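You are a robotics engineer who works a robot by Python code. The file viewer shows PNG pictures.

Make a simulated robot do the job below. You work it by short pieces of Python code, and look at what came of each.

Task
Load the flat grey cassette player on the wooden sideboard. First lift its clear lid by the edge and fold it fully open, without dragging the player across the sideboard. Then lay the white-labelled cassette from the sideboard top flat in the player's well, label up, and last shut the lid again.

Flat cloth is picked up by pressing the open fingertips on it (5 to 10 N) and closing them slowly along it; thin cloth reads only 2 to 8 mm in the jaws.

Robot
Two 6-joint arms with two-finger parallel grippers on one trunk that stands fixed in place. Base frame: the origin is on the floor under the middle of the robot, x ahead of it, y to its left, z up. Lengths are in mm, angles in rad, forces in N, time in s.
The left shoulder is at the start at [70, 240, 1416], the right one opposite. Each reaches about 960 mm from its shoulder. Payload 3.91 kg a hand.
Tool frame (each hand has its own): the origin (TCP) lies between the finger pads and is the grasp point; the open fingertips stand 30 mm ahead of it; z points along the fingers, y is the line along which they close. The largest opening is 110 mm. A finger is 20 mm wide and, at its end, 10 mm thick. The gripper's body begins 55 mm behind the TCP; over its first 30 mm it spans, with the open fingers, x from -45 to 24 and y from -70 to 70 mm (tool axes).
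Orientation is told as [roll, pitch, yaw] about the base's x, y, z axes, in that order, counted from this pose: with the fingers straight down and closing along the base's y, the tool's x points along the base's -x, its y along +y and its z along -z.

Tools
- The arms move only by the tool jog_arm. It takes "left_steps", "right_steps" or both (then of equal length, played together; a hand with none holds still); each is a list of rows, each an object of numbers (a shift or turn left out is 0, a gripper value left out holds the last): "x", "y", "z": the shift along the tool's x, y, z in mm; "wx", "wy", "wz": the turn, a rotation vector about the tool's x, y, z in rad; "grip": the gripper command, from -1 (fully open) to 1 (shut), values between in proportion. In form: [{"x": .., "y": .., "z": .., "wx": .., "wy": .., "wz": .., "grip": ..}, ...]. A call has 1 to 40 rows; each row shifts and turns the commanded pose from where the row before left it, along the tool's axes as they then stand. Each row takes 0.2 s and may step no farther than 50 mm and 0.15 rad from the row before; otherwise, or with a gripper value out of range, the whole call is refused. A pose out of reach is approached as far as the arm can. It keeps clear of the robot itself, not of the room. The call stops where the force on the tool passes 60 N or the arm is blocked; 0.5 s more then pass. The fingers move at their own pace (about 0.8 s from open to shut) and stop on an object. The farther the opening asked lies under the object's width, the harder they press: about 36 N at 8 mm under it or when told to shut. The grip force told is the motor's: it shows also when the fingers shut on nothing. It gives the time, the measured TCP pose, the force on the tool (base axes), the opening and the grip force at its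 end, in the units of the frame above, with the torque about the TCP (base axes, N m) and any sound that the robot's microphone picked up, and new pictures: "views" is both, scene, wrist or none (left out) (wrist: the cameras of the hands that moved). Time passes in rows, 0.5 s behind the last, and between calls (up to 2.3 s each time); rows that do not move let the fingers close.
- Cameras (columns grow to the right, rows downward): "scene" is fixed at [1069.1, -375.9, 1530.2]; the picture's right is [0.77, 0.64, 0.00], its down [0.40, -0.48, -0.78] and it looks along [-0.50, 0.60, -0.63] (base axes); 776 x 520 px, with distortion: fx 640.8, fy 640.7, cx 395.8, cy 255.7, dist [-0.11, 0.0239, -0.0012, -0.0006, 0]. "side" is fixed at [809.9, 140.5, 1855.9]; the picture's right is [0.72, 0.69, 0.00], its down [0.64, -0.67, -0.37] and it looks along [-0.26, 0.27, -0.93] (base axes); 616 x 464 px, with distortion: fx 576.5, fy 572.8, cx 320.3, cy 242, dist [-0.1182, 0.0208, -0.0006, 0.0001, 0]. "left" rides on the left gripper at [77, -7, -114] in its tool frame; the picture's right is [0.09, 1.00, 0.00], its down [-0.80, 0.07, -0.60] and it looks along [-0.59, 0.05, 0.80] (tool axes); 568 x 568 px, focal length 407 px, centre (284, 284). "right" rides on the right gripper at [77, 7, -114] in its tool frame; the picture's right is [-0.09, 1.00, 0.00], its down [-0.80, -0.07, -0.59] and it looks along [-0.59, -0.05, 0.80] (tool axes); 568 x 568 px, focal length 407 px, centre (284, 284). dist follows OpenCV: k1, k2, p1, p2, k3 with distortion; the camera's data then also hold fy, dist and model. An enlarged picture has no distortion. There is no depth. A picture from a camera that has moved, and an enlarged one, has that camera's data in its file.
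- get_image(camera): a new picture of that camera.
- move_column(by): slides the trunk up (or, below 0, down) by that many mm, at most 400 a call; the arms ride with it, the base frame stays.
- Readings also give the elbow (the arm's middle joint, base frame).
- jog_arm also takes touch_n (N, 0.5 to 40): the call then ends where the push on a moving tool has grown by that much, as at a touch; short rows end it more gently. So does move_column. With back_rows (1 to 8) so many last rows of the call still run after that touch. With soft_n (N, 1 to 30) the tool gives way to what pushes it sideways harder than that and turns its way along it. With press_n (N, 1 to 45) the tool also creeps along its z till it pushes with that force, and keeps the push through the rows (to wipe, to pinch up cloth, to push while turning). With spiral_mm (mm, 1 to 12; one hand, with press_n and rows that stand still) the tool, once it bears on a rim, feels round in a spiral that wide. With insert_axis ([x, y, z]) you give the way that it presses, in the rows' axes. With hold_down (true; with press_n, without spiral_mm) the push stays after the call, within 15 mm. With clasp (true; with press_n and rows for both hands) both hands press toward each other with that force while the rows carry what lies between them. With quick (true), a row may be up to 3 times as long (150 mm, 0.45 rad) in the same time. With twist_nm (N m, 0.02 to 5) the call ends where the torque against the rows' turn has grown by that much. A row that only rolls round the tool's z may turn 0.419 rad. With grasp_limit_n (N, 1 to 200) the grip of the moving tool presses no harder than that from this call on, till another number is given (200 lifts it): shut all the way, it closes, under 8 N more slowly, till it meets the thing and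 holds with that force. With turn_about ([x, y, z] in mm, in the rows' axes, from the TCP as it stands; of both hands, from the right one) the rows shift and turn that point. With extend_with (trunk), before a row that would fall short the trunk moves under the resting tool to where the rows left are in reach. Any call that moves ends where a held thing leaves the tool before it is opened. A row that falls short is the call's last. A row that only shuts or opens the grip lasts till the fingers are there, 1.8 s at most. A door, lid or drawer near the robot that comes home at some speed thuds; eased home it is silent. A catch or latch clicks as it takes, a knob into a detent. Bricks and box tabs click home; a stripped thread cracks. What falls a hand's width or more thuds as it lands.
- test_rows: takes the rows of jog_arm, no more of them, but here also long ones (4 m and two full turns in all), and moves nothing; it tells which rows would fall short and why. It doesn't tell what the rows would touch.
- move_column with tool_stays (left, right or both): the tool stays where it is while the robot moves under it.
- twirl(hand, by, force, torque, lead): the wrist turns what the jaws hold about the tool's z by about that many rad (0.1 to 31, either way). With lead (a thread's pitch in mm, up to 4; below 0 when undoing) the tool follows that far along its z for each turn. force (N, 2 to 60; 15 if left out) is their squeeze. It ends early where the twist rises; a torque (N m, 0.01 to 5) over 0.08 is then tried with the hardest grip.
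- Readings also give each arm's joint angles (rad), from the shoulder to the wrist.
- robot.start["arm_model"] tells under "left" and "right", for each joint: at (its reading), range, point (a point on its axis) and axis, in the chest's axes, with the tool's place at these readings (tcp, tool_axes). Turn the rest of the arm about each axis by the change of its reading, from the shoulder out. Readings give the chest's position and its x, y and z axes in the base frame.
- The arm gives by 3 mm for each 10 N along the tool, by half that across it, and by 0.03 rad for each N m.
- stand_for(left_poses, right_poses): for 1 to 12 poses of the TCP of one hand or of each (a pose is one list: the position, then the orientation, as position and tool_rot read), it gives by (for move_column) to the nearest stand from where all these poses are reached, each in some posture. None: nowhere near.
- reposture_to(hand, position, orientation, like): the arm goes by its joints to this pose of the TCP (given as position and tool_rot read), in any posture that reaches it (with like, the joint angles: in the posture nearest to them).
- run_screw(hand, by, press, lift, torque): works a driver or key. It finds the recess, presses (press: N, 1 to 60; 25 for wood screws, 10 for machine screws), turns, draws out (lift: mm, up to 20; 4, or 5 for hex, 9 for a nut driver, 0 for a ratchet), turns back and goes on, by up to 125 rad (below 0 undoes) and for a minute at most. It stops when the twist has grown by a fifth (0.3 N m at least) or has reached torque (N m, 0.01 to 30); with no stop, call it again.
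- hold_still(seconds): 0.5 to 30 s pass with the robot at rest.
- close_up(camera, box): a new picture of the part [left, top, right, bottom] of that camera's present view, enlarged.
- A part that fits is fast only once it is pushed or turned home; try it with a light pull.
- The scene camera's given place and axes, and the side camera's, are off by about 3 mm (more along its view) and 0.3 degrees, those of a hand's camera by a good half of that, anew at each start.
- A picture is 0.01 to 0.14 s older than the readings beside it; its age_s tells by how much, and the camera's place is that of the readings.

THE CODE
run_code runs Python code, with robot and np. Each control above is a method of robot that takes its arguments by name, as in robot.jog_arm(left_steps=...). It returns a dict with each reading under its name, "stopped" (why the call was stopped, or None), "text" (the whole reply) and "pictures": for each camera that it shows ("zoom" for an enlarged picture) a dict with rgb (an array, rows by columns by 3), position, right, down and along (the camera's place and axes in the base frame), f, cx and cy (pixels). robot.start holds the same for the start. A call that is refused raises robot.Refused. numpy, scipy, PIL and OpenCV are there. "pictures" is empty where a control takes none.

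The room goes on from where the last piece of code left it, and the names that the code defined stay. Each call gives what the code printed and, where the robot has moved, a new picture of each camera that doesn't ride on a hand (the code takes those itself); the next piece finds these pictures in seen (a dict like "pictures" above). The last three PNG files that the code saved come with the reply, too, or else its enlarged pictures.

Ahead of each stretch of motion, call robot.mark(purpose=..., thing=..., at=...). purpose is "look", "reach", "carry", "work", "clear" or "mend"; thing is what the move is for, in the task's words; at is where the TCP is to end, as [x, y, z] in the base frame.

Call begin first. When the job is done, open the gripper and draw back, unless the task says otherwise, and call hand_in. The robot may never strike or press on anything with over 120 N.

Request:
begin()

```text
The code runs in /workdir/runs/start0.
time: 0.0
left_position: [414.0, 478.9, 1005.5]
left_tool_rot: [-0.003, 0.002, 0.001]
left_contact_force: [-0.6, 0.3, 1.4]
left_torque: [0.0, 0.03, -0.02]
left_gripper_width: 109.8
left_gripper_force: 0.1
left_joint angles: [-0.11, 0.922, 0.0, 1.944, 0.922, -1.688, 0.297]
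left_elbow: [62.6, 565.8, 1166.2]
right_position: [726.0, -238.0, 1102.3]
right_tool_rot: [-0.003, 0.001, -0.001]
right_contact_force: [-0.3, 0.9, 0.3]
right_torque: [0.02, -0.04, -0.03]
right_gripper_width: 110.1
right_gripper_force: 0.1
right_joint angles: [0.84, 0.0, 0.0, 1.18, 0.0, -2.016, 0.0]
right_elbow: [390.3, -237.5, 1155.6]
trunk travel left (down, up): [-911.0, 29.0]
chest position: [3.6, 2.5, 1413.8]
chest axes: [[1.0, 0.0, -0.0029], [0.0, 1.0, -0.0012], [0.0029, 0.0012, 1.0]]
at 0 s; pictures: scene, side
```

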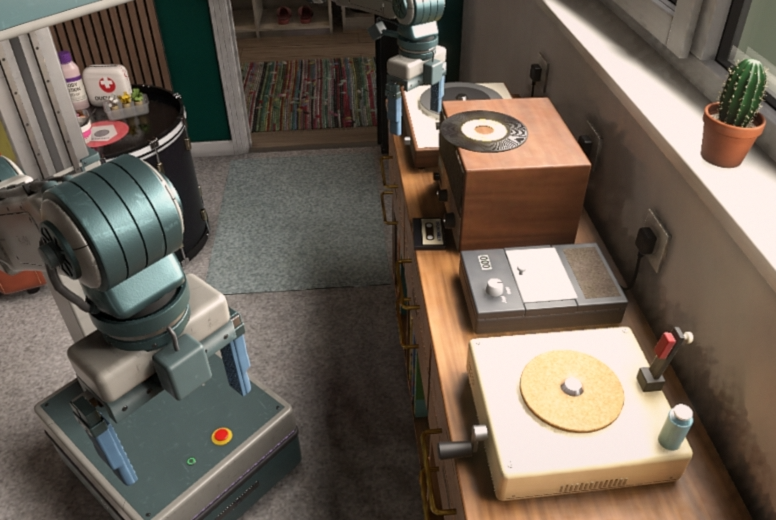

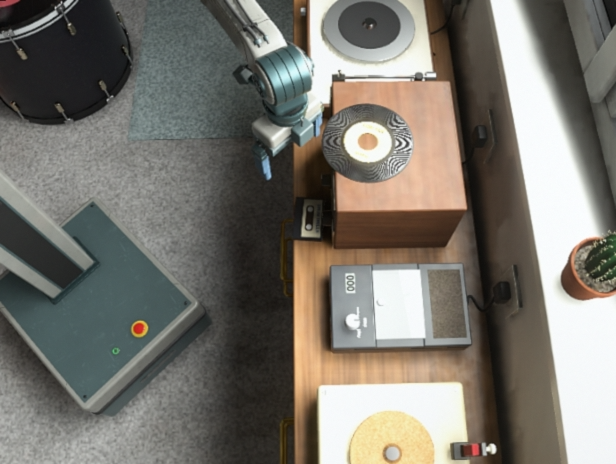

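```python
import numpy as np, cv2
from PIL import Image
print(robot.start.keys())
print(robot.start['arm_model'])
for k,v in robot.start['pictures'].items():
    print(k,{a:b for a,b in v.items() if a!='rgb'})
z1=robot.close_up(camera='side',box=[315,245,485,375])
z2=robot.close_up(camera='scene',box=[450,225,640,350])
z3=robot.close_up(camera='side',box=[270,180,360,260])
for z in (z1,z2,z3):
    print({a:b for a,b in z['pictures']['zoom'].items() if a!='rgb'}, z['pictures']['zoom']['rgb'].shape)
```

```text
dict_keys(['stopped', 'text', 'time', 'left_position', 'left_tool_rot', 'left_contact_force', 'left_torque', 'left_gripper_width', 'left_gripper_force', 'left_joint angles', 'left_elbow', 'right_position', 'right_tool_rot', 'right_contact_force', 'right_torque', 'right_gripper_width', 'right_gripper_force', 'right_joint angles', 'right_elbow', 'trunk travel left (down, up)', 'chest position', 'chest axes', 'pictures', 'arm_model'])
{'left': {'at': [-0.10926, 0.92101, 0.0, 1.94395, 0.92171, -1.68704, 0.29653], 'range': [[-1.15192, 2.96706], [-0.40143, 2.56563], [0.0, 0.0], [0.03491, 2.51327], [-2.86234, 2.86234], [-2.00713, 2.00713], [-3.00197, 3.00197]], 'point': [[65.9, 164.1, 1.1], [65.9, 238.3, 1.2], [58.0, 336.3, -72.7], [59.5, 565.0, -247.2], [174.9, 546.4, -245.3], [407.3, 475.3, -215.9], [407.6, 475.4, -270.9]], 'axis': [[0.0, -1.0, -0.0012], [0.9944, 0.0001, -0.1061], [0.0, 0.0, 0.0], [-0.0845, -0.604, -0.7925], [-0.9493, 0.2904, -0.1201], [-0.2922, -0.9563, -0.0026], [-0.0047, -0.0013, 1.0]], 'slides': [False, False, False, False, False, False, False], 'tcp': [408.2, 475.6, -405.9], 'tool_axes': [[-1.0, 0.0, -0.0047], [0.0, 1.0, 0.0013], [0.0047, 0.0013, -1.0]]}, 'right': {'at': [0.83863, 0.00052, 0.0, 1.18072, 0.00052, -2.0162, 0.0], 'range': [[-1.15192,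 2.96706], [-0.40143, 2.56563], [0.0, 0.0], [0.03491, 2.51327], [-2.86234, 2.86234], [-2.00713, 2.00713], [-3.00197, 3.00197]], 'point': [[65.9, -167.5, 0.7], [65.9, -241.7, 0.6], [157.7, -241.7, -81.4], [385.0, -241.7, -257.7], [497.4, -241.7, -225.4], [717.7, -241.9, -118.6], [718.0, -241.8, -173.6]], 'axis': [[0.0, -1.0, -0.0012], [-0.6663, 0.0009, -0.7457], [0.0, 0.0, 0.0], [-0.0004, -1.0, -0.0008], [0.8998, -0.0008, 0.4362], [-0.0002, -1.0, -0.0014], [0.0059, 0.0014, -1.0]], 'slides': [False, False, False, False, False, False, False], 'tcp': [718.8, -241.7, -308.6], 'tool_axes': [[-1.0, 0.0002, -0.0059], [0.0002, 1.0, 0.0014], [0.0059, 0.0014, -1.0]]}}
scene {'position': array([1069.1, -375.9, 1530.2]), 'right': array([0.7695, 0.6387, 0.    ]), 'down': array([ 0.4025, -0.485 , -0.7764]), 'along': array([-0.4958,  0.5974, -0.6303]), 'f': 640.8, 'cx': 395.8, 'cy': 255.7, 'fy': 640.7, 'dist': array([-0.11  ,  0.0239, -0.0012, -0.0006,  0.    ]), 'model': 'radial', 'age_s': 0.047}
right {'position': array([ 649.7, -231. , 1216.5]), 'right': array([ 8.710e-02,  9.962e-01, -8.000e-04]), 'down': array([ 0.8009, -0.0695,  0.5948]), 'along': array([ 0.5925, -0.0524, -0.8038]), 'f': 407.4, 'cx': 284.0, 'cy': 284.0, 'age_s': 0.026}
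left {'position': array([ 338.9,  472.2, 1119.8]), 'right': array([-8.730e-02,  9.962e-01,  1.000e-04]), 'down': array([0.8013, 0.0701, 0.5941]), 'along': array([ 0.5917,  0.052 , -0.8044]), 'f': 407.4, 'cx': 284.0, 'cy': 284.0, 'age_s': 0.054}
side {'position': array([ 809.9,  140.5, 1855.9]), 'right': array([0.722 , 0.6919, 0.    ]), 'down': array([ 0.6428, -0.6708, -0.37  ]), 'along': array([-0.256 ,  0.2672, -0.929 ]), 'f': 576.5, 'cx': 320.3, 'cy': 242.0, 'fy': 572.8, 'dist': array([-1.182e-01,  2.080e-02, -6.000e-04,  1.000e-04,  0.000e+00]), 'model': 'radial', 'age_s': 0.055}
{'position': array([ 809.9,  140.5, 1855.9]), 'right': array([0.722 , 0.6919, 0.    ]), 'down': array([ 0.6428, -0.6708, -0.37  ]), 'along': array([-0.256 ,  0.2672, -0.929 ]), 'f': 2001.4, 'cx': 26.7, 'cy': -10.7, 'age_s': 0.055} (462, 616, 3)
{'position': array([1069.1, -375.9, 1530.2]), 'right': array([0.7695, 0.6387, 0.    ]), 'down': array([ 0.4025, -0.485 , -0.7764]), 'along': array([-0.4958,  0.5974, -0.6303]), 'f': 2552.8, 'cx': -216.3, 'cy': 129.7, 'age_s': 0.047} (519, 776, 3)
{'position': array([ 809.9,  140.5, 1855.9]), 'right': array([0.722 , 0.6919, 0.    ]), 'down': array([ 0.6428, -0.6708, -0.37  ]), 'along': array([-0.256 ,  0.2672, -0.929 ]), 'f': 3302.3, 'cx': 338.5, 'cy': 358.2, 'age_s': 0.055} (462, 616, 3)
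at 0 s; pictures: 002_zoom.png, 003_zoom.png, 004_zoom.png
```

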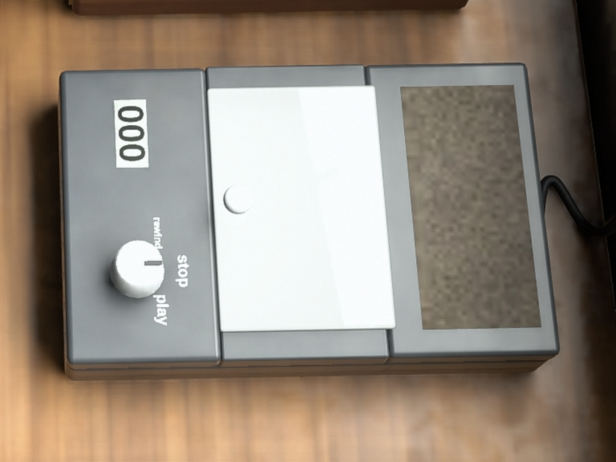

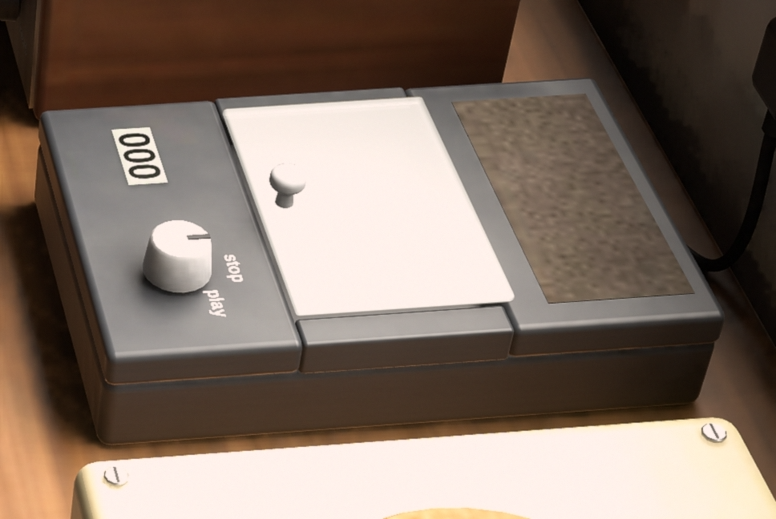

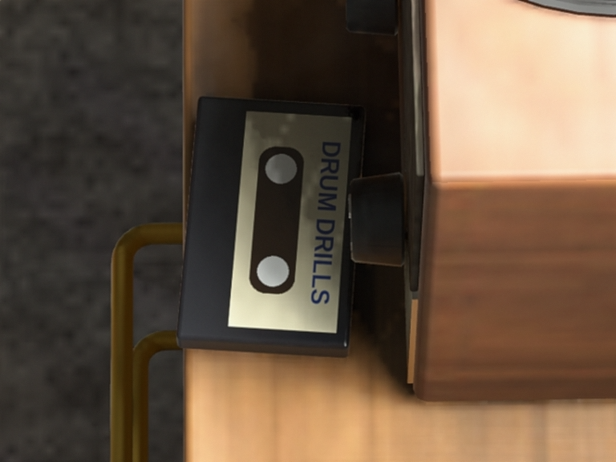

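```python
P=robot.start['pictures']
Image.fromarray(P['left']['rgb']).save('l.png')
Image.fromarray(P['right']['rgb']).save('r.png')
z4=robot.close_up(camera='scene',box=[395,185,495,265])
Image.fromarray(z4['pictures']['zoom']['rgb']).save('z4.png')
print({a:b for a,b in z4['pictures']['zoom'].items() if a!='rgb'})
```

```text
{'position': array([1069.1, -375.9, 1530.2]), 'right': array([0.7695, 0.6387, 0.    ]), 'down': array([ 0.4025, -0.485 , -0.7764]), 'along': array([-0.4958,  0.5974, -0.6303]), 'f': 4147.0, 'cx': 68.2, 'cy': 459.1, 'age_s': 0.047}
at 0 s; pictures: l.png, r.png, z4.png
```

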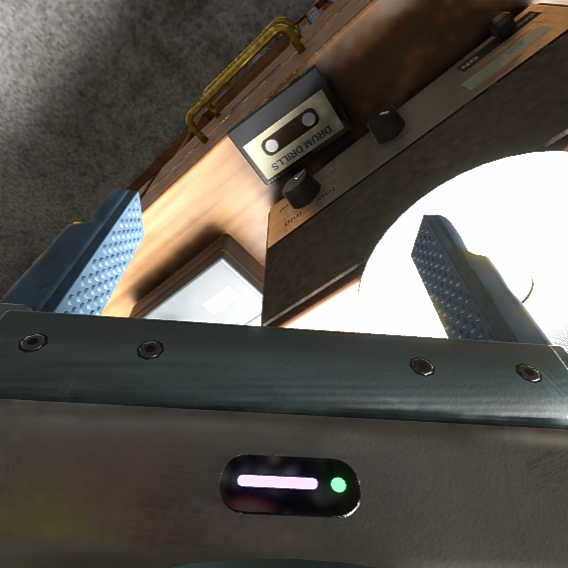

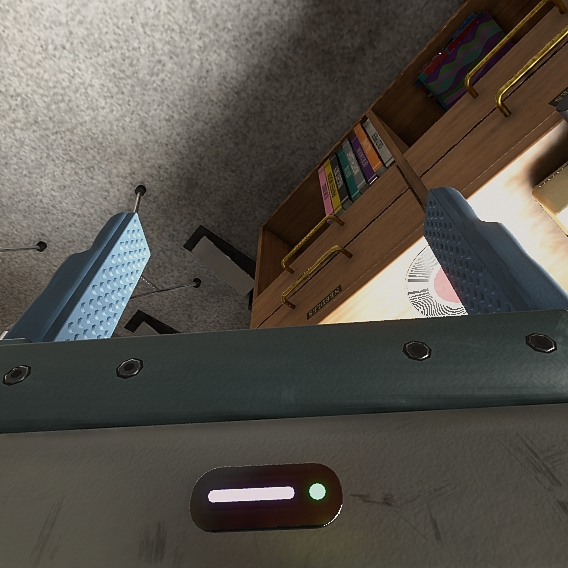

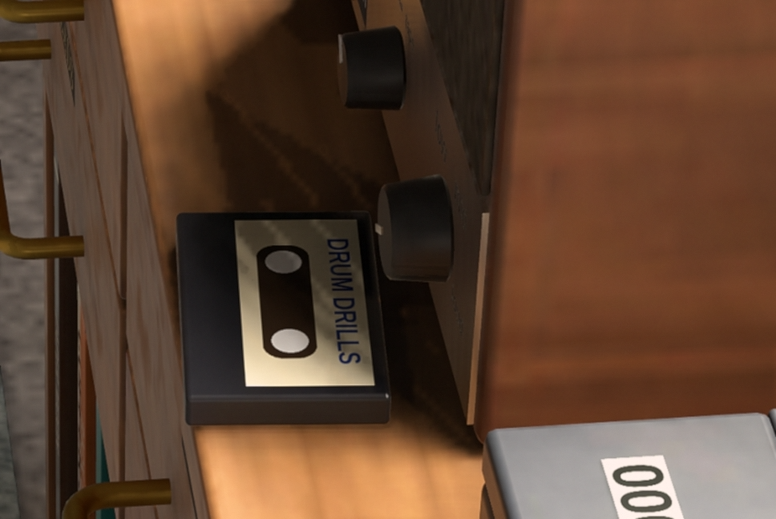

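```python
a=robot.close_up(camera='right',box=[440,60,568,230])
b=robot.close_up(camera='left',box=[215,55,375,215])
c=robot.close_up(camera='scene',box=[390,300,776,520])
zl=b
print({a:b for a,b in zl['pictures']['zoom'].items() if a!='rgb'})
```

```text
{'position': array([ 338.9,  472.2, 1119.8]), 'right': array([-8.730e-02,  9.962e-01,  1.000e-04]), 'down': array([0.8013, 0.0701, 0.5941]), 'along': array([ 0.5917,  0.052 , -0.8044]), 'f': 1446.3, 'cx': 244.9, 'cy': 812.9, 'age_s': 0.054}
at 0 s; pictures: 006_zoom.png, 007_zoom.png, 008_zoom.png
```

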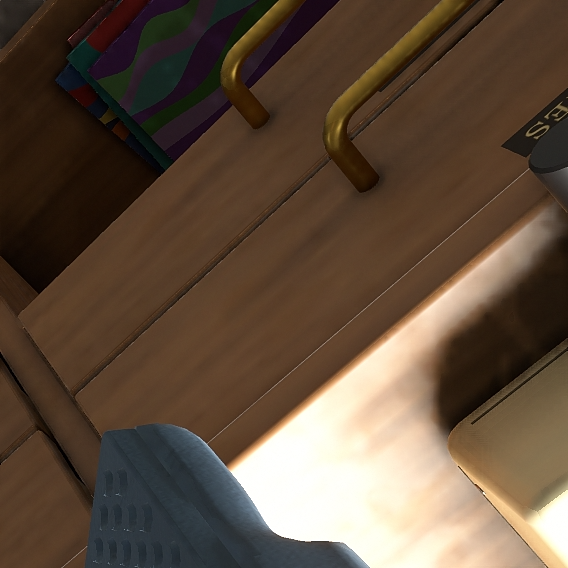

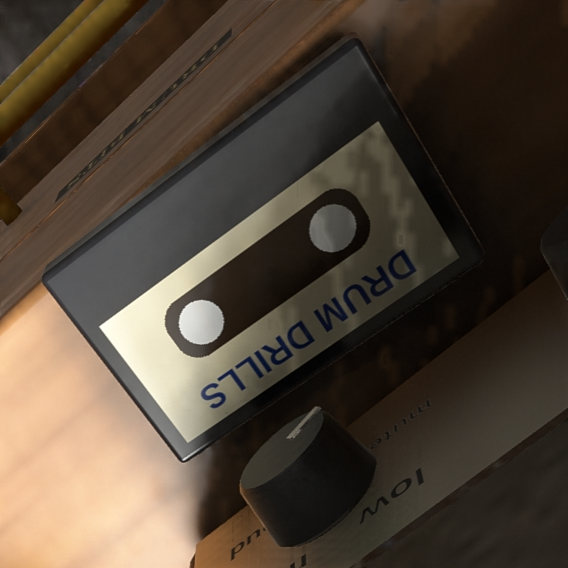

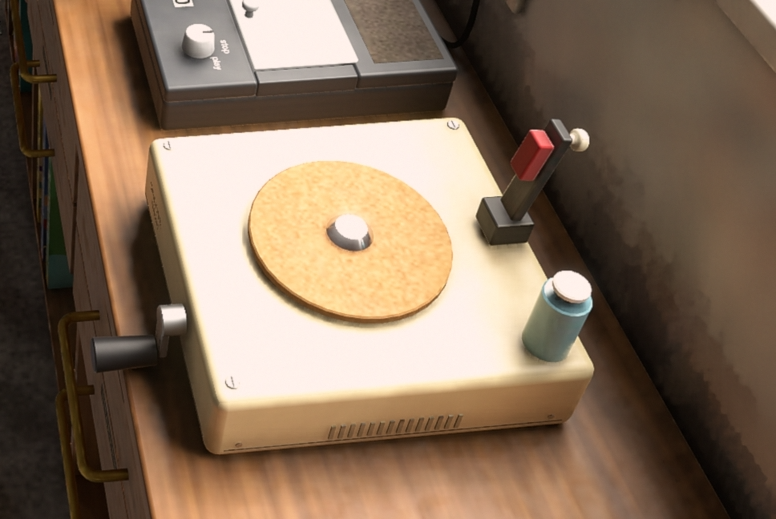

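```python
def ray(c,u,v):
    if 'dist' in c and c.get('dist') is not None:
        K=np.array([[c['f'],0,c['cx']],[0,c.get('fy',c['f']),c['cy']],[0,0,1]])
        p=cv2.undistortPointsIter(np.array([[[u,v]]],float),K,np.array(c['dist']),None,None,(3,100,1e-9))[0,0]
    else:
        p=[(u-c['cx'])/c['f'],(v-c['cy'])/c['f']]
    d=np.array(c['right'])*p[0]+np.array(c['down'])*p[1]+np.array(c['along'])
    return np.array(c['position'],float),d/np.linalg.norm(d)
def tri(*obs):
    A=np.zeros((3,3));b=np.zeros(3);rs=[]
    for c,u,v in obs:
        o,d=ray(c,u,v);M=np.eye(3)-np.outer(d,d);A+=M;b+=M@o;rs.append((o,M))
    p=np.linalg.solve(A,b)
    return p,[round(float(np.linalg.norm(M@(p-o))),1) for o,M in rs]
def onz(c,u,v,z):
    o,d=ray(c,u,v);return o+d*(z-o[2])/d[2]
def proj(c,p):
    q=np.array(p,float)-c['position'];x=q@c['right'];y=q@c['down'];z=q@c['along']
    x/=z;y/=z
    if 'dist' in c and c.get('dist') is not None:
        k1,k2,p1,p2,k3=c['dist'];r2=x*x+y*y;s=1+k1*r2+k2*r2*r2+k3*r2**3
        x,y=x*s+2*p1*x*y+p2*(r2+2*x*x),y*s+p1*(r2+2*y*y)+2*p2*x*y
    return np.array([c['f']*x+c['cx'],c.get('fy',c['f'])*y+c['cy']])
np.set_printoptions(precision=1,suppress=True)
Z=lambda z:z['pictures']['zoom']
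S1,C1,S3,C4,L1=Z(z1),Z(z2),Z(z3),Z(z4),Z(zl)
pts={
'lid FL':((S1,208,88),(C1,223,109)),
'lid BL':((S1,375,86),(C1,422,97)),
'lid BR':((S1,394,328),(C1,514,300)),
'lid FR':((S1,221,331),(C1,297,316)),
'knob':((S1,237,198),(C1,287,178)),
'spk FL':((S1,400,87),(C1,452,102)),
'spk BL':((S1,514,85),(C1,586,94)),
'spk BR':((S1,541,327),(C1,695,294)),
'spk FR':((S1,422,329),(C1,548,303)),
'cnt1':((S1,114,100),(C1,111,129)),
'cnt2':((S1,148,167),(C1,167,182)),
'dial':((S1,136,268),(C1,180,238)),
'body FL':((S1,61,72),(C1,41,112)),
'body FR':((S1,69,364),(C1,110,358)),
'body BL':((S1,526,64),(C1,592,79)),
'body BR':((S1,559,353),(C1,722,314)),
'lab1':((S3,245,111),(C4,235,221),(L1,378,121)),
'lab2':((S3,351,117),(C4,357,219),(L1,459,257)),
'lab3':((S3,336,333),(C4,375,385),(L1,188,442)),
'lab4':((S3,228,326),(C4,246,386),(L1,99,327)),
'hub1':((S3,281,168),(C4,282,261),(L1,333,228)),
'hub2':((S3,272,271),(C4,290,341),(L1,201,322)),
'c1':((S3,198,97),(C4,177,213),(L1,356,37)),
'c2':((S3,365,105),(C4,371,211),(L1,484,259)),
'c3':((S3,348,347),(C4,390,395),(L1,183,462)),
'c4':((S3,179,338),(C4,187,396),(L1,43,279)),
}
W={}
for k,o in pts.items():
    p,r=tri(*o);W[k]=p;print(k,p,r, tri(*o[:2])[0] if len(o)>2 else '')
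```

```text
lid FL [629.6 476.9 782.1] [0.1, 0.1] 
lid BL [697.6 542.9 783.5] [0.1, 0.1] 
lid BR [794.8 445.2 780.7] [1.0, 1.0] 
lid FR [727.6 379.4 778.4] [0.5, 0.5] 
knob [686.3 436.1 796.7] [0.2, 0.2] 
spk FL [707.9 554.  778.9] [0.3, 0.3] 
spk BL [754.  599.7 779.2] [0.4, 0.4] 
spk BR [852.3 501.7 777.9] [1.1, 1.1] 
spk FR [806.  456.1 777.8] [0.9, 0.9] 
cnt1 [594.9 435.9 777.5] [0.4, 0.4] 
cnt2 [635.8 420.3 777.3] [0.1, 0.1] 
dial [673.2 368.5 799.7] [0.2, 0.2] 
body FL [561.  427.9 775.3] [0.6, 0.6] 
body FR [679.5 309.5 775.8] [0.1, 0.1] 
body BL [750.5 615.  777.3] [0.0, 0.0] 
body BR [867.4 496.8 778.6] [0.4, 0.4] 
lab1 [407.5 509.9 735.7] [1.1, 2.3, 2.3] [404.5 511.7 731.8]
lab2 [437.9 535.4 736.2] [1.0, 2.0, 1.7] [435.4 537.2 732.6]
lab3 [494.  469.1 735. ] [0.6, 1.8, 1.8] [492.2 470.  732.3]
lab4 [463.8 443.4 735.1] [0.9, 2.3, 2.3] [461.3 444.6 731.7]
hub1 [433.3 502.1 735.9] [1.0, 2.6, 2.2] [430.6 503.7 732.1]
hub2 [460.2 470.3 735.2] [0.9, 2.1, 2.2] [457.7 471.6 731.7]
c1 [390.  502.1 734.9] [0.9, 2.5, 2.4] [387.1 503.5 731.4]
c2 [438.1 542.5 735.7] [1.3, 1.8, 1.4] [435.5 544.9 731.7]
c3 [500.5 468.2 734.5] [0.4, 1.7, 1.5] [499.1 468.9 732.4]
c4 [453.1 428.1 734.3] [0.3, 2.6, 2.4] [451.4 428.3 732.5]
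at 0 s; pictures: none, as the robot has not moved
```

```python
k1=Z(robot.close_up(camera='scene',box=[495,240,555,285]))
k2=Z(robot.close_up(camera='scene',box=[510,275,600,335]))
k3=Z(robot.close_up(camera='side',box=[360,255,450,355]))
for z in (k1,k2,k3): print(z['f'],z['cx'],z['cy'],z['rgb'].shape)
```

```text
7331.4 -1099.2 180.8 (519, 776, 3)
5382.3 -963.4 -160.1 (519, 776, 3)
2614.0 -79.3 -59.5 (462, 616, 3)
at 0 s; pictures: 009_zoom.png, 010_zoom.png, 011_zoom.png
```

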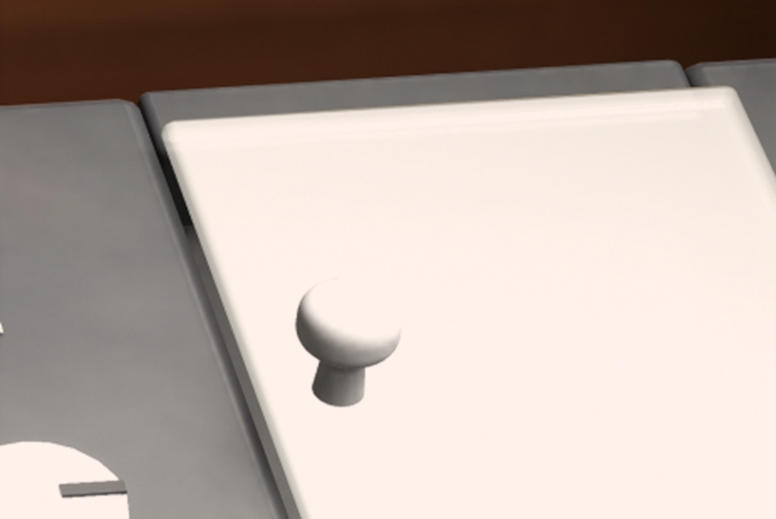

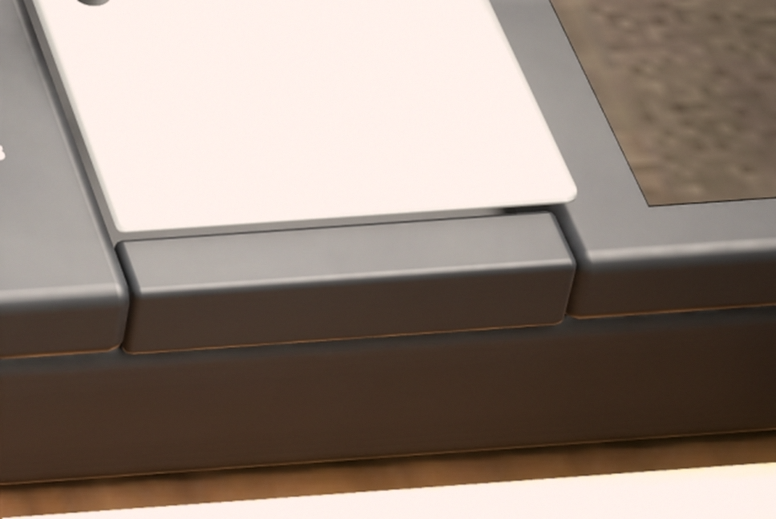

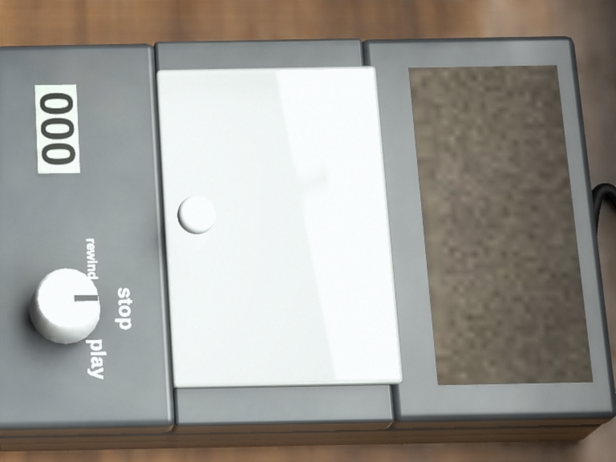

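```python
th=np.radians(44.8)
A=np.array([np.cos(th),np.sin(th),0]);B=np.array([-np.sin(th),np.cos(th),0]);UP=np.array([0,0,1.])
O=(W['lid FL']+W['lid FR']+W['lid BL']+W['lid BR'])/4;O[2]=0
print(O)
loc=lambda p:np.array([(p-O)@A,(p-O)@B,p[2]])
wor=lambda a,b,z:O+a*A+b*B+z*UP
for k in W: print(k,loc(W[k]))
print('knob',*[ (loc(p),r) for p,r in [tri((k1,348.5,321),(k3,196.5,214.5))]])
print('knob dia',105/7331.4*((W['knob']-k1['position'])@k1['along']),38/2614*((W['knob']-k3['position'])@k3['along']))
for z in (780,782,784):print('stem base',loc(onz(k1,338,389,z)))
for n,o in {'rightwall in F':((k2,119,243),(k3,175,388)),'rightwall out F':((k2,133,292),(k3,177,424)),'rightwall out B':((k2,572,262),(k3,392,422)),'leftwall out F':((k1,143,95),(k3,157,44)),'leftwall out B':((k1,678,62),(k3,361,41))}.items():
    p,r=tri(*o);print(n,loc(p),r)
def onplane(c,u,v,n,p0):
    o,d=ray(c,u,v);return o+d*((p0-o)@n)/(d@n)
pr=wor(0,-86,0)
for n,(c,u,v) in {'seam1':(k2,128,353),'seam2':(k2,562,323),'bottom1':(k2,0,484),'bottom2':(k2,776,428),'b3':(C1,103,443),'b4':(C1,695,402)}.items(): print(n,loc(onplane(c,u,v,B,pr)))
SC,SD,LC=P['scene'],P['side'],P['left']
for n,o in {'radio top FR':((SC,467,171),(SD,336,211)),'radio top BR':((SC,590,165),(SD,467,209)),'radio top BL':((SC,547,98),(SD,451,81)),'radio top FL':((SC,442,101),(SD,333,82)),
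 'radio knob1 mark':((C4,379,229),(S3,350,214),(L1,320,408)),
 'radio bot':((S3,415,398),(C4,482,443)),
 'tt FL':((SC,470,340),(SD,319,386)),'tt BL':((SC,629,327),(SD,463,382)),'arm':((SC,688,337),(SD,491,449)),'plug':((SC,646,240),(SD,501,292)),'cactus':((SC,748,62),(SD,612,248))}.items():
    p,r=tri(*o);print(n,loc(p),r)
print('left tcp',loc(np.array(robot.start['left_position'])),'right',loc(np.array(robot.start['right_position'])))
print('shoulders',loc(np.array([70,240,1416.])),loc(np.array([70,-240,1416.])))
```

```text
[712.4 461.1   0. ]
lid FL [-47.6  69.5 782.1]
lid BL [ 47.1  68.5 783.5]
lid BR [ 47.3 -69.4 780.7]
lid FR [-46.8 -68.6 778.4]
knob [-36.2   0.7 796.7]
spk FL [ 62.3  69.1 778.9]
spk BL [127.2  69.  779.2]
spk BR [127.9 -69.7 777.9]
spk FR [ 62.9 -69.5 777.8]
cnt1 [-101.1   64.9  777.5]
cnt2 [-83.1  25.  777.3]
dial [-93.1 -38.1 799.7]
body FL [-130.9   83.1  775.3]
body FR [-130.2  -84.4  775.8]
body BL [135.5  82.3 777.3]
body BR [135.1 -83.9 778.6]
lab1 [-182.   249.4  735.7]
lab2 [-142.4  246.2  736.2]
lab3 [-149.4  159.5  735. ]
lab4 [-188.9  162.6  735.1]
hub1 [-169.2  225.7  735.9]
hub2 [-172.5  184.2  735.2]
c1 [-199.9  256.3  734.9]
c2 [-137.3  251.   735.7]
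c3 [-145.4  154.4  734.5]
c4 [-207.3  159.4  734.3]
knob (array([-35.9,   0. , 796.9]), [0.1, 0.1])
knob dia 16.2867025659027 15.912087526919507
stem base [-34.5   3.4 780. ]
stem base [-35.3   1.2 782. ]
stem base [-36.1  -1.1 784. ]
rightwall in F [-46.3 -68.5 775.4] [0.4, 0.4]
rightwall out F [-46.7 -83.5 775.9] [0.0, 0.0]
rightwall out B [ 42.5 -84.9 778. ] [0.5, 0.5]
leftwall out F [-46.9  83.2 776.7] [0.4, 0.4]
leftwall out B [ 42.6  82.3 778.1] [0.0, 0.0]
seam1 [-46.5 -86.  761.2]
seam2 [ 43.5 -86.  761.8]
bottom1 [-68.8 -86.  725.3]
bottom2 [ 95.7 -86.  726.9]
b3 [-129.6  -86.   726.1]
b4 [134.6 -86.  727.5]
radio top FR [-120.1  136.2  919. ] [0.9, 0.9]
radio top BR [114.3 136.5 920.3] [1.2, 1.2]
radio top BL [114.5 421.4 920.6] [3.2, 3.2]
radio top FL [-121.   419.5  922. ] [2.3, 2.3]
radio knob1 mark [-143.5  197.7  764.5] [2.2, 2.9, 2.7]
radio bot [-120.7  137.4  726.5] [0.2, 0.2]
tt FL [-156.6 -155.5  786.7] [0.0, 0.0]
tt BL [ 108.3 -155.1  789.4] [0.0, 0.0]
arm [ 120.3 -279.5  893.7] [2.3, 2.3]
plug [184.1  -0.4 845.2] [1.9, 1.9]
cactus [ 223.6  -51.2 1196.8] [7.2, 7.2]
left tcp [-199.2  222.9 1005.5] right [-483.  -505.6 1102.3]
shoulders [-611.6  295.8 1416. ] [-949.9  -44.8 1416. ]
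at 0 s; pictures: none, as the robot has not moved
```

```python
g1=Z(robot.close_up(camera='scene',box=[20,140,300,500]))
g2=Z(robot.close_up(camera='side',box=[200,20,420,200]))
g3=Z(robot.close_up(camera='scene',box=[340,0,540,160]))
# sill edge
for c,rows,x0,x1 in ((SC,(60,120,180,240),560,775),(SD,(50,150,250,350,440),470,600)):
    for r in rows:
        g=c['rgb'][r,x0:x1].astype(float).mean(1);i=np.argmax(g>225)+x0
        o,d=ray(c,i,r);print(r,i,[loc(o+d*(z-o[2])/d[2])[0].round(1) for z in (950,1000,1050,1100)])
for n,o in {'socket top near':((SC,670,235),(SD,524,307)),'socket top far':((SC,650,207),(SD,517,264)),'rec centre':((SC,484,130),(SD,368,141)),'pot':((SC,735,120),(SD,600,268))}.items():
    p,r=tri(*o);print(n,loc(p),r)
print(loc(onz(SD,323,143,922)))
```

```text
60 598 [np.float64(272.5), np.float64(220.0), np.float64(167.5), np.float64(115.0)]
120 650 [np.float64(272.6), np.float64(220.1), np.float64(167.6), np.float64(115.1)]
180 702 [np.float64(274.8), np.float64(222.1), np.float64(169.4), np.float64(116.7)]
240 752 [np.float64(275.2), np.float64(222.4), np.float64(169.7), np.float64(117.0)]
50 501 [np.float64(220.1), np.float64(199.3), np.float64(178.5), np.float64(157.7)]
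150 520 [np.float64(220.5), np.float64(199.7), np.float64(178.9), np.float64(158.0)]
250 537 [np.float64(220.1), np.float64(199.3), np.float64(178.5), np.float64(157.7)]
350 553 [np.float64(220.7), np.float64(199.9), np.float64(179.0), np.float64(158.2)]
440 566 [np.float64(221.1), np.float64(200.3), np.float64(179.4), np.float64(158.6)]
socket top near [205.6 -39.3 884.3] [1.5, 1.5]
socket top far [202.8  41.1 886.6] [2.2, 2.2]
rec centre [-57.9 279.9 923.2] [1.3, 1.3]
pot [ 246.5  -43.7 1102.3] [1.0, 1.0]
[-141.4  277.2  922. ]
at 0 s; pictures: 012_zoom.png, 013_zoom.png, 014_zoom.png
```

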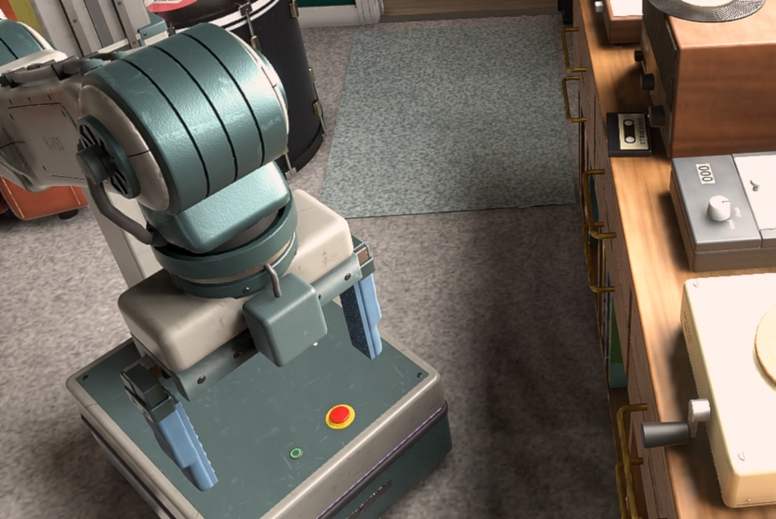

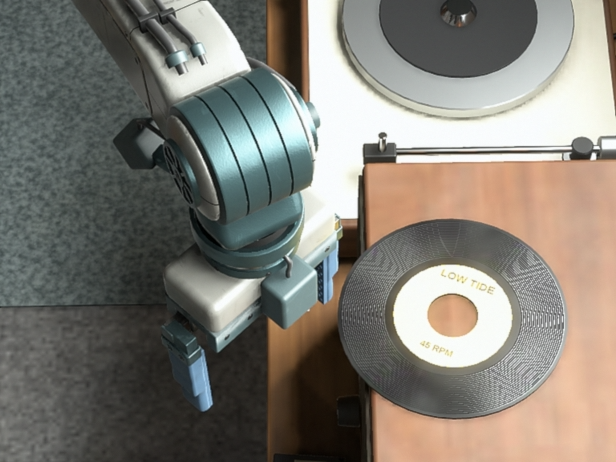

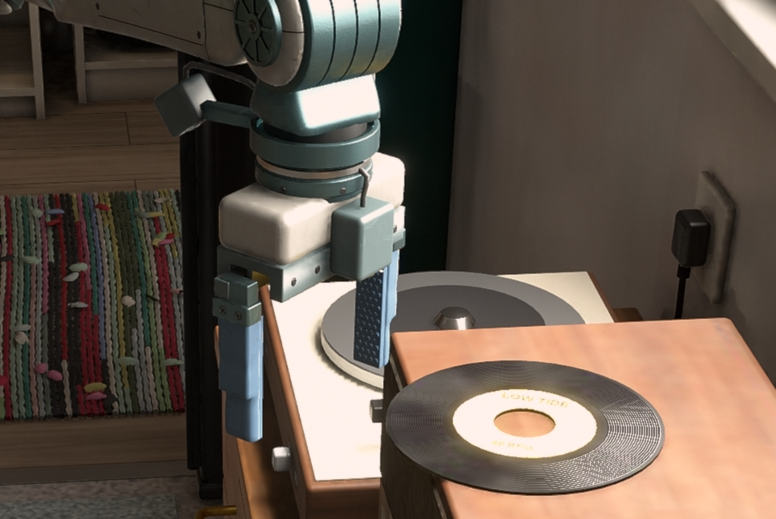

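```python
from scipy.spatial.transform import Rotation as Rot, Slerp
R0=np.diag([-1.,1,-1])
def Rof(rpy): return Rot.from_euler('xyz',rpy).as_matrix()@R0
def rpyof(R): return Rot.from_matrix(R@R0.T).as_euler('xyz')
def Rt(tau,dyaw=0): return Rof([0,np.radians(tau),th+np.radians(dyaw)])
def pose(r): return np.array(r['left_position'],float),Rof(r['left_tool_rot'])
def rows_from(p,R,poses,grips=None):
    rows=[]
    for i,(q,Q) in enumerate(poses):
        d=R.T@(q-p);w=Rot.from_matrix(R.T@Q).as_rotvec()
        row=dict(zip(('x','y','z','wx','wy','wz'),map(float,(*d,*w))))
        if grips is not None and grips[i] is not None: row['grip']=float(grips[i])
        rows.append(row);p,R=q,Q
    return rows
gcmd=lambda w:1-2*w/110
H=np.array([46.,780.]);K0=np.array([-36.,797.])
def knob(phi,H=H,K0=K0):
    f=np.radians(phi);v=K0-H
    return H+np.array([v[0]*np.cos(f)+v[1]*np.sin(f),-v[0]*np.sin(f)+v[1]*np.cos(f)])
def kp(phi,tau,dz=23,dx=0):
    k=knob(phi);R=Rt(tau);return wor(k[0],0,k[1])-R@np.array([dx,0,dz]),R
L=lambda p,R:[*map(float,p),*map(float,rpyof(R))]
ps=[kp(0,-30),kp(60,-15),kp(110,3),kp(125,0),(wor(-182,205,753),Rt(-18,-4.5)),(wor(-12,0,790),Rt(-18))]
for q in ps: print(loc(q[0]),robot.stand_for(left_poses=[L(*q)])['text'])
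print(robot.stand_for(left_poses=[L(*q) for q in ps]))
p,R=pose(robot.start)
print(robot.test_rows(left_steps=rows_from(p,R,ps))['text'])
```

```text
[-47.5   0.  816.9] by: -200.0
[ 13.8   0.  881.7] by: -300.0
[ 91.2  -0.  874.2] by: None
[107.   -0.  860.4] by: None
[-182.  205.  753.] by: 0.0
[-12.   0. 790.] by: -400.0
{'stopped': None, 'text': 'by: None', 'by': None, 'pictures': {}}
left hand would fall short: row 3, 4, 5 (row 3: the arm is stretched; short by 50.0 mm and 0.209 rad; another posture of the arm reaches the last pose; with extend_with the robot looks for a place from which the rows are in reach)
at 0 s; pictures: scene, side
```

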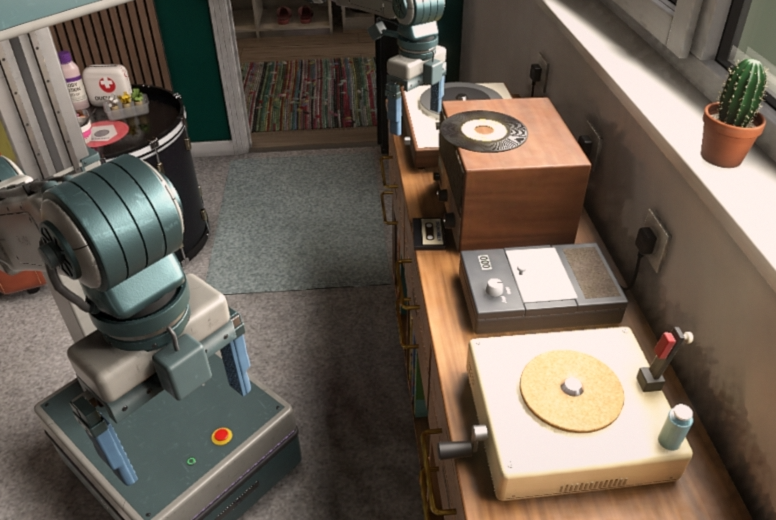

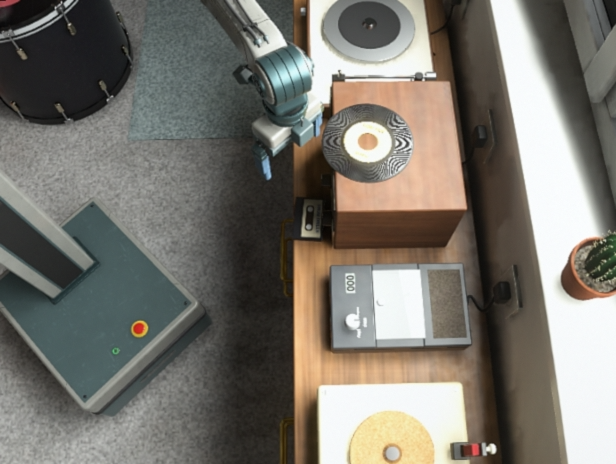

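```python
from scipy.optimize import least_squares
M=robot.start['arm_model']['left']
CH=np.array(robot.start['chest position']);CA=np.array(robot.start['chest axes']).T
def fk(q,dz=0):
    R=np.eye(3);t=np.zeros(3);pts=[]
    for i in range(7):
        p=np.array(M['point'][i]);ax=np.array(M['axis'][i]);pts.append(R@p+t)
        if np.linalg.norm(ax)<.5: continue
        Q=Rot.from_rotvec(ax/np.linalg.norm(ax)*(q[i]-M['at'][i])).as_matrix()
        t=R@(p-Q@p)+t;R=R@Q
    w=lambda p:CA@p+CH+[0,0,dz]
    return w(R@np.array(M['tcp'])+t),CA@R@np.array(M['tool_axes']).T,[w(p) for p in pts]
idx=[0,1,3,4,5,6];rg=np.array(M['range'])[idx]
def ik(p,R,q0,dz):
    def f(x):
        q=np.zeros(7);q[idx]=x;a,b,_=fk(q,dz)
        return np.r_[a-p,200*Rot.from_matrix(b@R.T).as_rotvec()]
    s=least_squares(f,np.clip(np.array(q0)[idx],rg[:,0]+1e-3,rg[:,1]-1e-3),bounds=(rg[:,0],rg[:,1]))
    q=np.zeros(7);q[idx]=s.x;return q,np.linalg.norm(s.fun)
q0=robot.start['left_joint angles'];print(fk(q0)[0])
seq=[('start',pose(robot.start)),('mid',(wor(-170,90,940),Rt(-25,-20))),('k0',kp(0,-40)),('k30',kp(30,-25)),('k60',kp(60,-18)),('k90',kp(90,-15)),('k110',kp(110,-8)),('k120',kp(120,0)),('mid',(wor(-120,60,900),Rt(-18))),('precas',(wor(-205,205,830),Rt(-18,-4.5))),('cas',(wor(-182,205,753),Rt(-18,-4.5))),('well',(wor(-12,0,790),Rt(-18)))]
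for dz in (-150,-200,-250):
    q=q0;print('dz',dz)
    for n,(p,R) in seq:
        q,e=ik(p,R,q,dz);pts=fk(q,dz)[2]
        print(n,' '.join('%.2f'%x for x in q),'e%.1f'%e,'elb',loc(pts[3]),'wr',loc(pts[5]),'%.0f'%np.linalg.norm(pts[5]-pts[1]))
```

```text
[ 410.2  478.  1006.1]
dz -150
start 0.02 1.26 0.00 2.08 1.31 -1.74 0.50 e0.0 elb [-320.2  557.9 1140.4] wr [-198.6  223.  1195.5] 425
mid 0.20 0.53 0.00 2.05 0.35 -1.83 0.59 e0.0 elb [-402.9  379.2  920.7] wr [-245.5  117.4 1112.2] 435
k0 0.37 0.21 0.00 1.42 -0.28 -1.28 0.77 e0.0 elb [-435.3  239.4  898.2] wr [-172.9   -0.   960.2] 611
k30 0.54 0.29 0.00 1.33 -0.02 -1.54 0.67 e0.0 elb [-374.1  223.8  937.7] wr [-106.5   -0.  1028.8] 631
k60 0.69 0.33 0.00 1.14 0.08 -1.60 0.61 e0.0 elb [-330.5  205.6  979.5] wr [ -46.1   -0.  1062.1] 670
k90 0.84 0.35 0.00 0.88 0.10 -1.52 0.55 e0.0 elb [-298.5  184.9 1023.6] wr [   7.9   -0.  1067.7] 714
k110 1.08 0.36 0.00 0.41 0.11 -1.39 0.46 e0.0 elb [-263.3  154.1 1100.3] wr [  60.4   -0.  1062.2] 762
k120 1.23 0.37 0.00 0.10 0.13 -1.28 0.40 e21.6 elb [-246.2  144.7 1155.3] wr [  74.7   11.2 1059.3] 771
mid 1.24 0.26 0.00 0.03 -0.09 -1.64 0.59 e181.8 elb [-266.9  102.  1155.5] wr [  30.3  -63.4 1035.9] 771
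precas 1.00 0.46 0.00 0.03 0.19 -1.67 0.23 e253.9 elb [-256.1  199.2 1083.7] wr [ 46.8 123.1 903.6] 771
cas 0.90 0.44 0.00 0.03 0.24 -1.42 0.23 e211.6 elb [-273.1  207.6 1049.9] wr [ 13.4 140.3 841.6] 771
well 0.59 0.29 0.00 1.07 0.05 -1.43 0.65 e0.0 elb [-361.3  212.4  950.2] wr [-70.7  -0.  970.7] 683
dz -200
start 0.11 1.34 0.00 2.10 1.43 -1.78 0.53 e0.0 elb [-308.9  558.5 1122.8] wr [-198.6  223.  1195.5] 420
mid 0.29 0.56 0.00 2.10 0.41 -1.95 0.62 e0.0 elb [-374.   368.4  887.5] wr [-245.5  117.4 1112.2] 420
k0 0.40 0.22 0.00 1.52 -0.25 -1.40 0.72 e0.0 elb [-423.5  236.7  854.6] wr [-172.9   -0.   960.2] 587
k30 0.58 0.30 0.00 1.40 -0.01 -1.66 0.65 e0.0 elb [-361.1  219.6  898.5] wr [-106.5   -0.  1028.8] 614
k60 0.74 0.34 0.00 1.21 0.08 -1.71 0.60 e0.0 elb [-319.4  202.1  942. ] wr [ -46.1   -0.  1062.1] 656
k90 0.88 0.36 0.00 0.96 0.10 -1.63 0.54 e0.0 elb [-290.7  184.1  984.4] wr [   7.9   -0.  1067.7] 702
k110 1.07 0.37 0.00 0.57 0.11 -1.54 0.47 e0.0 elb [-262.4  160.  1047.3] wr [  60.4   -0.  1062.2] 750
k120 1.30 0.38 0.00 0.10 0.10 -1.38 0.40 e12.9 elb [-240.5  142.3 1130.8] wr [  85.4    6.7 1057.3] 771
mid 1.32 0.27 0.00 0.03 -0.10 -1.75 0.57 e191.3 elb [-259.9  100.  1135.8] wr [  44.9  -68.4 1042.3] 771
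precas 1.08 0.48 0.00 0.03 0.17 -1.79 0.22 e269.8 elb [-243.3  197.8 1062.2] wr [ 72.1 119.2 906.2] 771
cas 0.98 0.47 0.00 0.03 0.22 -1.56 0.21 e230.4 elb [-258.5  205.4 1025.9] wr [ 41.9 135.1 839.3] 771
well 0.61 0.31 0.00 1.18 0.06 -1.55 0.64 e0.0 elb [-353.4  214.3  906.1] wr [-70.7  -0.  970.7] 663
dz -250
start 0.26 1.33 0.00 2.10 1.50 -1.92 0.55 e0.0 elb [-299.1  547.2 1073.9] wr [-198.6  223.  1195.5] 421
mid 0.37 0.63 0.00 2.14 0.52 -2.01 0.67 e8.4 elb [-344.   371.1  862.1] wr [-245.1  126.5 1107.9] 408
k0 0.45 0.24 0.00 1.60 -0.24 -1.52 0.69 e0.0 elb [-408.6  230.3  813.9] wr [-172.9   -0.   960.2] 568
k30 0.64 0.31 0.00 1.46 -0.00 -1.76 0.64 e0.0 elb [-346.3  212.1  862.8] wr [-106.5   -0.  1028.8] 601
k60 0.79 0.36 0.00 1.26 0.09 -1.81 0.59 e0.0 elb [-307.1  195.6  908.4] wr [ -46.1   -0.  1062.1] 647
k90 0.92 0.37 0.00 1.01 0.10 -1.73 0.53 e0.0 elb [-281.5  180.1  950.1] wr [   7.9   -0.  1067.7] 693
k110 1.09 0.38 0.00 0.66 0.11 -1.65 0.47 e0.0 elb [-257.8  160.4 1007. ] wr [  60.4   -0.  1062.2] 742
k120 1.37 0.38 0.00 0.10 0.08 -1.46 0.40 e6.6 elb [-236.2  140.5 1106.8] wr [  93.3    3.4 1056.1] 771
mid 1.40 0.27 0.00 0.03 -0.12 -1.84 0.55 e198.1 elb [-254.7   99.2 1117.4] wr [  55.9  -71.4 1051.2] 771
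precas 1.17 0.50 0.00 0.03 0.13 -1.90 0.21 e283.2 elb [-232.2  196.8 1043.2] wr [ 94.3 116.  913.5] 771
cas 1.06 0.49 0.00 0.03 0.19 -1.69 0.20 e246.9 elb [-245.5  203.8 1003.5] wr [ 67.6 130.9 840.2] 771
well 0.65 0.32 0.00 1.26 0.08 -1.67 0.63 e0.0 elb [-342.6  212.3  866. ] wr [-70.7  -0.  970.7] 647
at 0 s; pictures: none, as the robot has not moved
```

```python
rg[2,0]=0.15
seq2=[s for s in seq if s[0]!='k120']
dz=-160;q=q0
for n,(p,R) in seq2:
    q,e=ik(p,R,q,dz);pts=fk(q,dz)[2]
    print(n,' '.join('%.2f'%x for x in q),'e%.1f'%e,'elb',loc(pts[3]),'wr',loc(pts[5]),'%.0f'%np.linalg.norm(pts[5]-pts[1]))
def bez(ctrl,Ra,Rb,n,ease=True):
    from math import comb
    out=[];sl=Slerp([0,1],Rot.from_matrix([Ra,Rb]));m=len(ctrl)-1
    for i in range(1,n+1):
        t=i/n
        if ease: t=0.5*t+0.5*(3*t*t-2*t**3)
        out.append((sum(comb(m,k)*(1-t)**(m-k)*t**k*np.array(ctrl[k]) for k in range(m+1)),sl(min(t,1)).as_matrix()))
    return out
p,R=pose(robot.start)
pre,Rpre=kp(0,-35,dz=23+45,dx=2)
path=bez([p,wor(-190,20,990),pre],R,Rpre,12)
q=q0
for pp,RR in path:
    q,e=ik(pp,RR,q,dz);pts=fk(q,dz)[2]
    print(loc(pp),'Lfinger',loc(pp+RR@[-10,65,30]),'cam',loc(pp+RR@[77,-7,-114]),' '.join('%.2f'%x for x in q),'e%.1f'%e)
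print(robot.test_rows(left_steps=rows_from(p,R,path))['text'])
```

```text
start 0.03 1.28 0.00 2.09 1.34 -1.74 0.50 e0.0 elb [-317.4  558.6 1138.5] wr [-198.6  223.  1195.5] 424
mid 0.22 0.53 0.00 2.06 0.36 -1.85 0.60 e0.0 elb [-397.2  377.5  913.8] wr [-245.5  117.4 1112.2] 432
k0 0.38 0.21 0.00 1.44 -0.27 -1.31 0.76 e0.0 elb [-433.2  239.1  889.3] wr [-172.9   -0.   960.2] 606
k30 0.55 0.29 0.00 1.35 -0.02 -1.56 0.67 e0.0 elb [-371.7  223.3  929.6] wr [-106.5   -0.  1028.8] 628
k60 0.70 0.33 0.00 1.16 0.08 -1.62 0.61 e0.0 elb [-328.4  205.1  971.6] wr [ -46.1   -0.  1062.1] 667
k90 0.85 0.35 0.00 0.90 0.10 -1.55 0.55 e0.0 elb [-297.1  185.1 1015.4] wr [   7.9   -0.  1067.7] 712
k110 1.07 0.36 0.00 0.46 0.11 -1.43 0.46 e0.0 elb [-263.7  155.9 1088. ] wr [  60.4   -0.  1062.2] 759
mid 0.37 0.39 0.00 1.76 0.17 -1.90 0.76 e0.0 elb [-390.4  295.7  908.6] wr [-178.7   60.  1080.7] 523
precas -0.18 0.79 0.00 2.06 0.51 -1.57 1.02 e0.0 elb [-430.8  525.8  965.8] wr [-263.5  209.6 1010.7] 434
cas -0.16 0.65 0.00 1.85 0.40 -1.43 0.88 e0.0 elb [-460.7  495.   928.3] wr [-240.6  209.6  933.7] 498
well 0.60 0.29 0.00 1.09 0.05 -1.46 0.65 e0.0 elb [-360.   213.1  941. ] wr [-70.7  -0.  970.7] 679
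[-198.   202.5 1003.6] Lfinger [-145.9  243.3  974.5] cam [-262.5  250.8 1115.3] 0.14 1.11 0.00 2.09 1.21 -1.90 0.53 e0.0
[-195.4  176.7 1000. ] Lfinger [-144.4  219.7  972.3] cam [-266.8  223.2 1108.2] 0.22 0.96 0.00 2.09 1.06 -2.01 0.54 e1.2
[-191.   148.   994.2] Lfinger [-141.5  193.7  968. ] cam [-270.4  191.9 1097.9] 0.25 0.86 0.00 2.09 0.94 -2.01 0.56 e9.6
[-184.3  118.7  985.7] Lfinger [-136.7  167.2  961.1] cam [-272.1  158.9 1084. ] 0.28 0.73 0.00 2.07 0.77 -2.01 0.55 e15.5
[-175.    90.8  974.3] Lfinger [-129.8  142.2  951.2] cam [-271.2  126.3 1066.2] 0.31 0.59 0.00 2.03 0.56 -2.01 0.52 e16.2
[-163.1   65.7  959.8] Lfinger [-120.7  120.1  938.1] cam [-267.2   95.5 1045. ] 0.35 0.45 0.00 1.97 0.33 -2.01 0.47 e8.9
[-149.    44.6  942.8] Lfinger [-109.6  101.6  922.2] cam [-260.1   68.  1020.8] 0.38 0.35 0.00 1.90 0.15 -1.97 0.46 e0.0
[-133.1   27.9  923.9] Lfinger [-97.   87.3 904.1] cam [-250.    44.4  994.8] 0.38 0.29 0.00 1.83 0.03 -1.87 0.50 e0.0
[-116.3   15.7  904.2] Lfinger [-83.4  77.1 884.9] cam [-237.9   25.2  968.3] 0.38 0.26 0.00 1.76 -0.05 -1.76 0.55 e0.0
[-99.9   7.5 884.9] Lfinger [-70.   70.5 865.9] cam [-224.8   10.5  942.9] 0.39 0.23 0.00 1.69 -0.12 -1.65 0.61 e0.0
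[-85.1   2.5 867.6] Lfinger [-57.7  66.7 848.7] cam [-212.2   -0.1  920.5] 0.39 0.22 0.00 1.62 -0.17 -1.57 0.66 e0.0
[-73.4   0.  853.8] Lfinger [-48.  65. 835.] cam [-201.8   -7.   903.1] 0.39 0.21 0.00 1.56 -0.20 -1.50 0.71 e0.0
every row is in reach
at 0 s; pictures: scene, side
```

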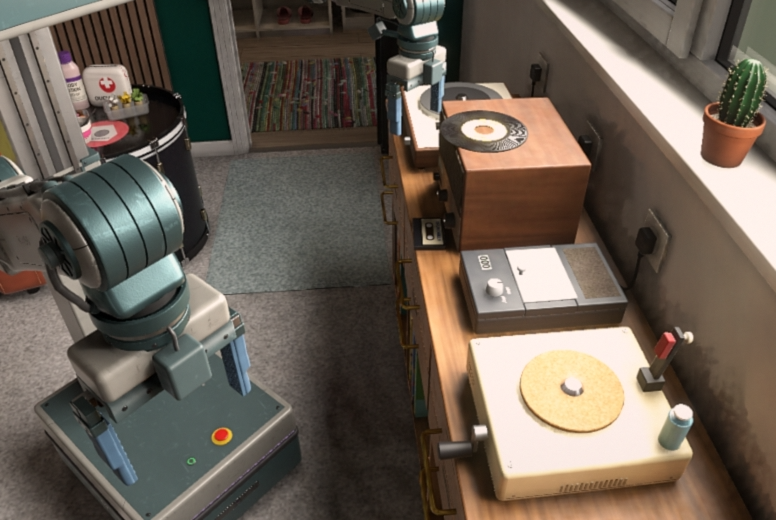

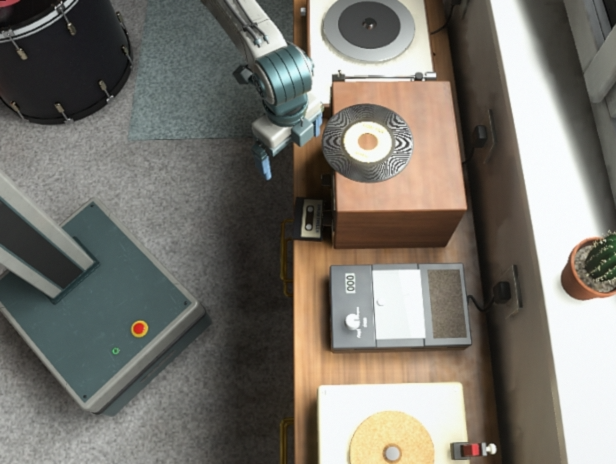

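```python
def show(r):
    p,R=pose(r);e=np.degrees(rpyof(R))
    print('t',r['time'],'stop',r['stopped'],'tcp',loc(p),'rpy',e-[0,0,44.8],'F',np.array([np.array(r['left_contact_force'])@v for v in (A,B,UP)]),'T',r['left_torque'],'w',r['left_gripper_width'],'gf',r['left_gripper_force'],'elb',loc(np.array(r['left_elbow'])),'q',r['left_joint angles'],'chest',r['chest position'],[ (k,r[k]) for k in r if 'sound' in k or 'heard' in k])
p,R=pose(robot.start)
top=pre+[0,0,160]
path=bez([p,top],R,Rpre,10)
robot.mark(purpose='reach',thing='lid of the cassette player',at=list(map(float,pre)))
r=robot.jog_arm(left_steps=rows_from(p,R,path,[gcmd(40)]*10),views='both');show(r)
V1=r['pictures'];r1=r
Image.fromarray(V1['left']['rgb']).save('l.png')
```

```text
t 3.4 stop None tcp [ -74.2   -3.6 1016.1] rpy [  0.2 -35.1  -0.1] F [0. 0. 0.] T [-0.01, 0.01, 0.0] w 39.6 gf 0.2 elb [-430.9  236.9 1050.9] q [0.389, 0.211, 0.0, 1.58, -0.209, -1.511, 0.709] chest [5.2, 0.7, 1415.4] []
at 3 s; pictures: scene, side, l.png
```

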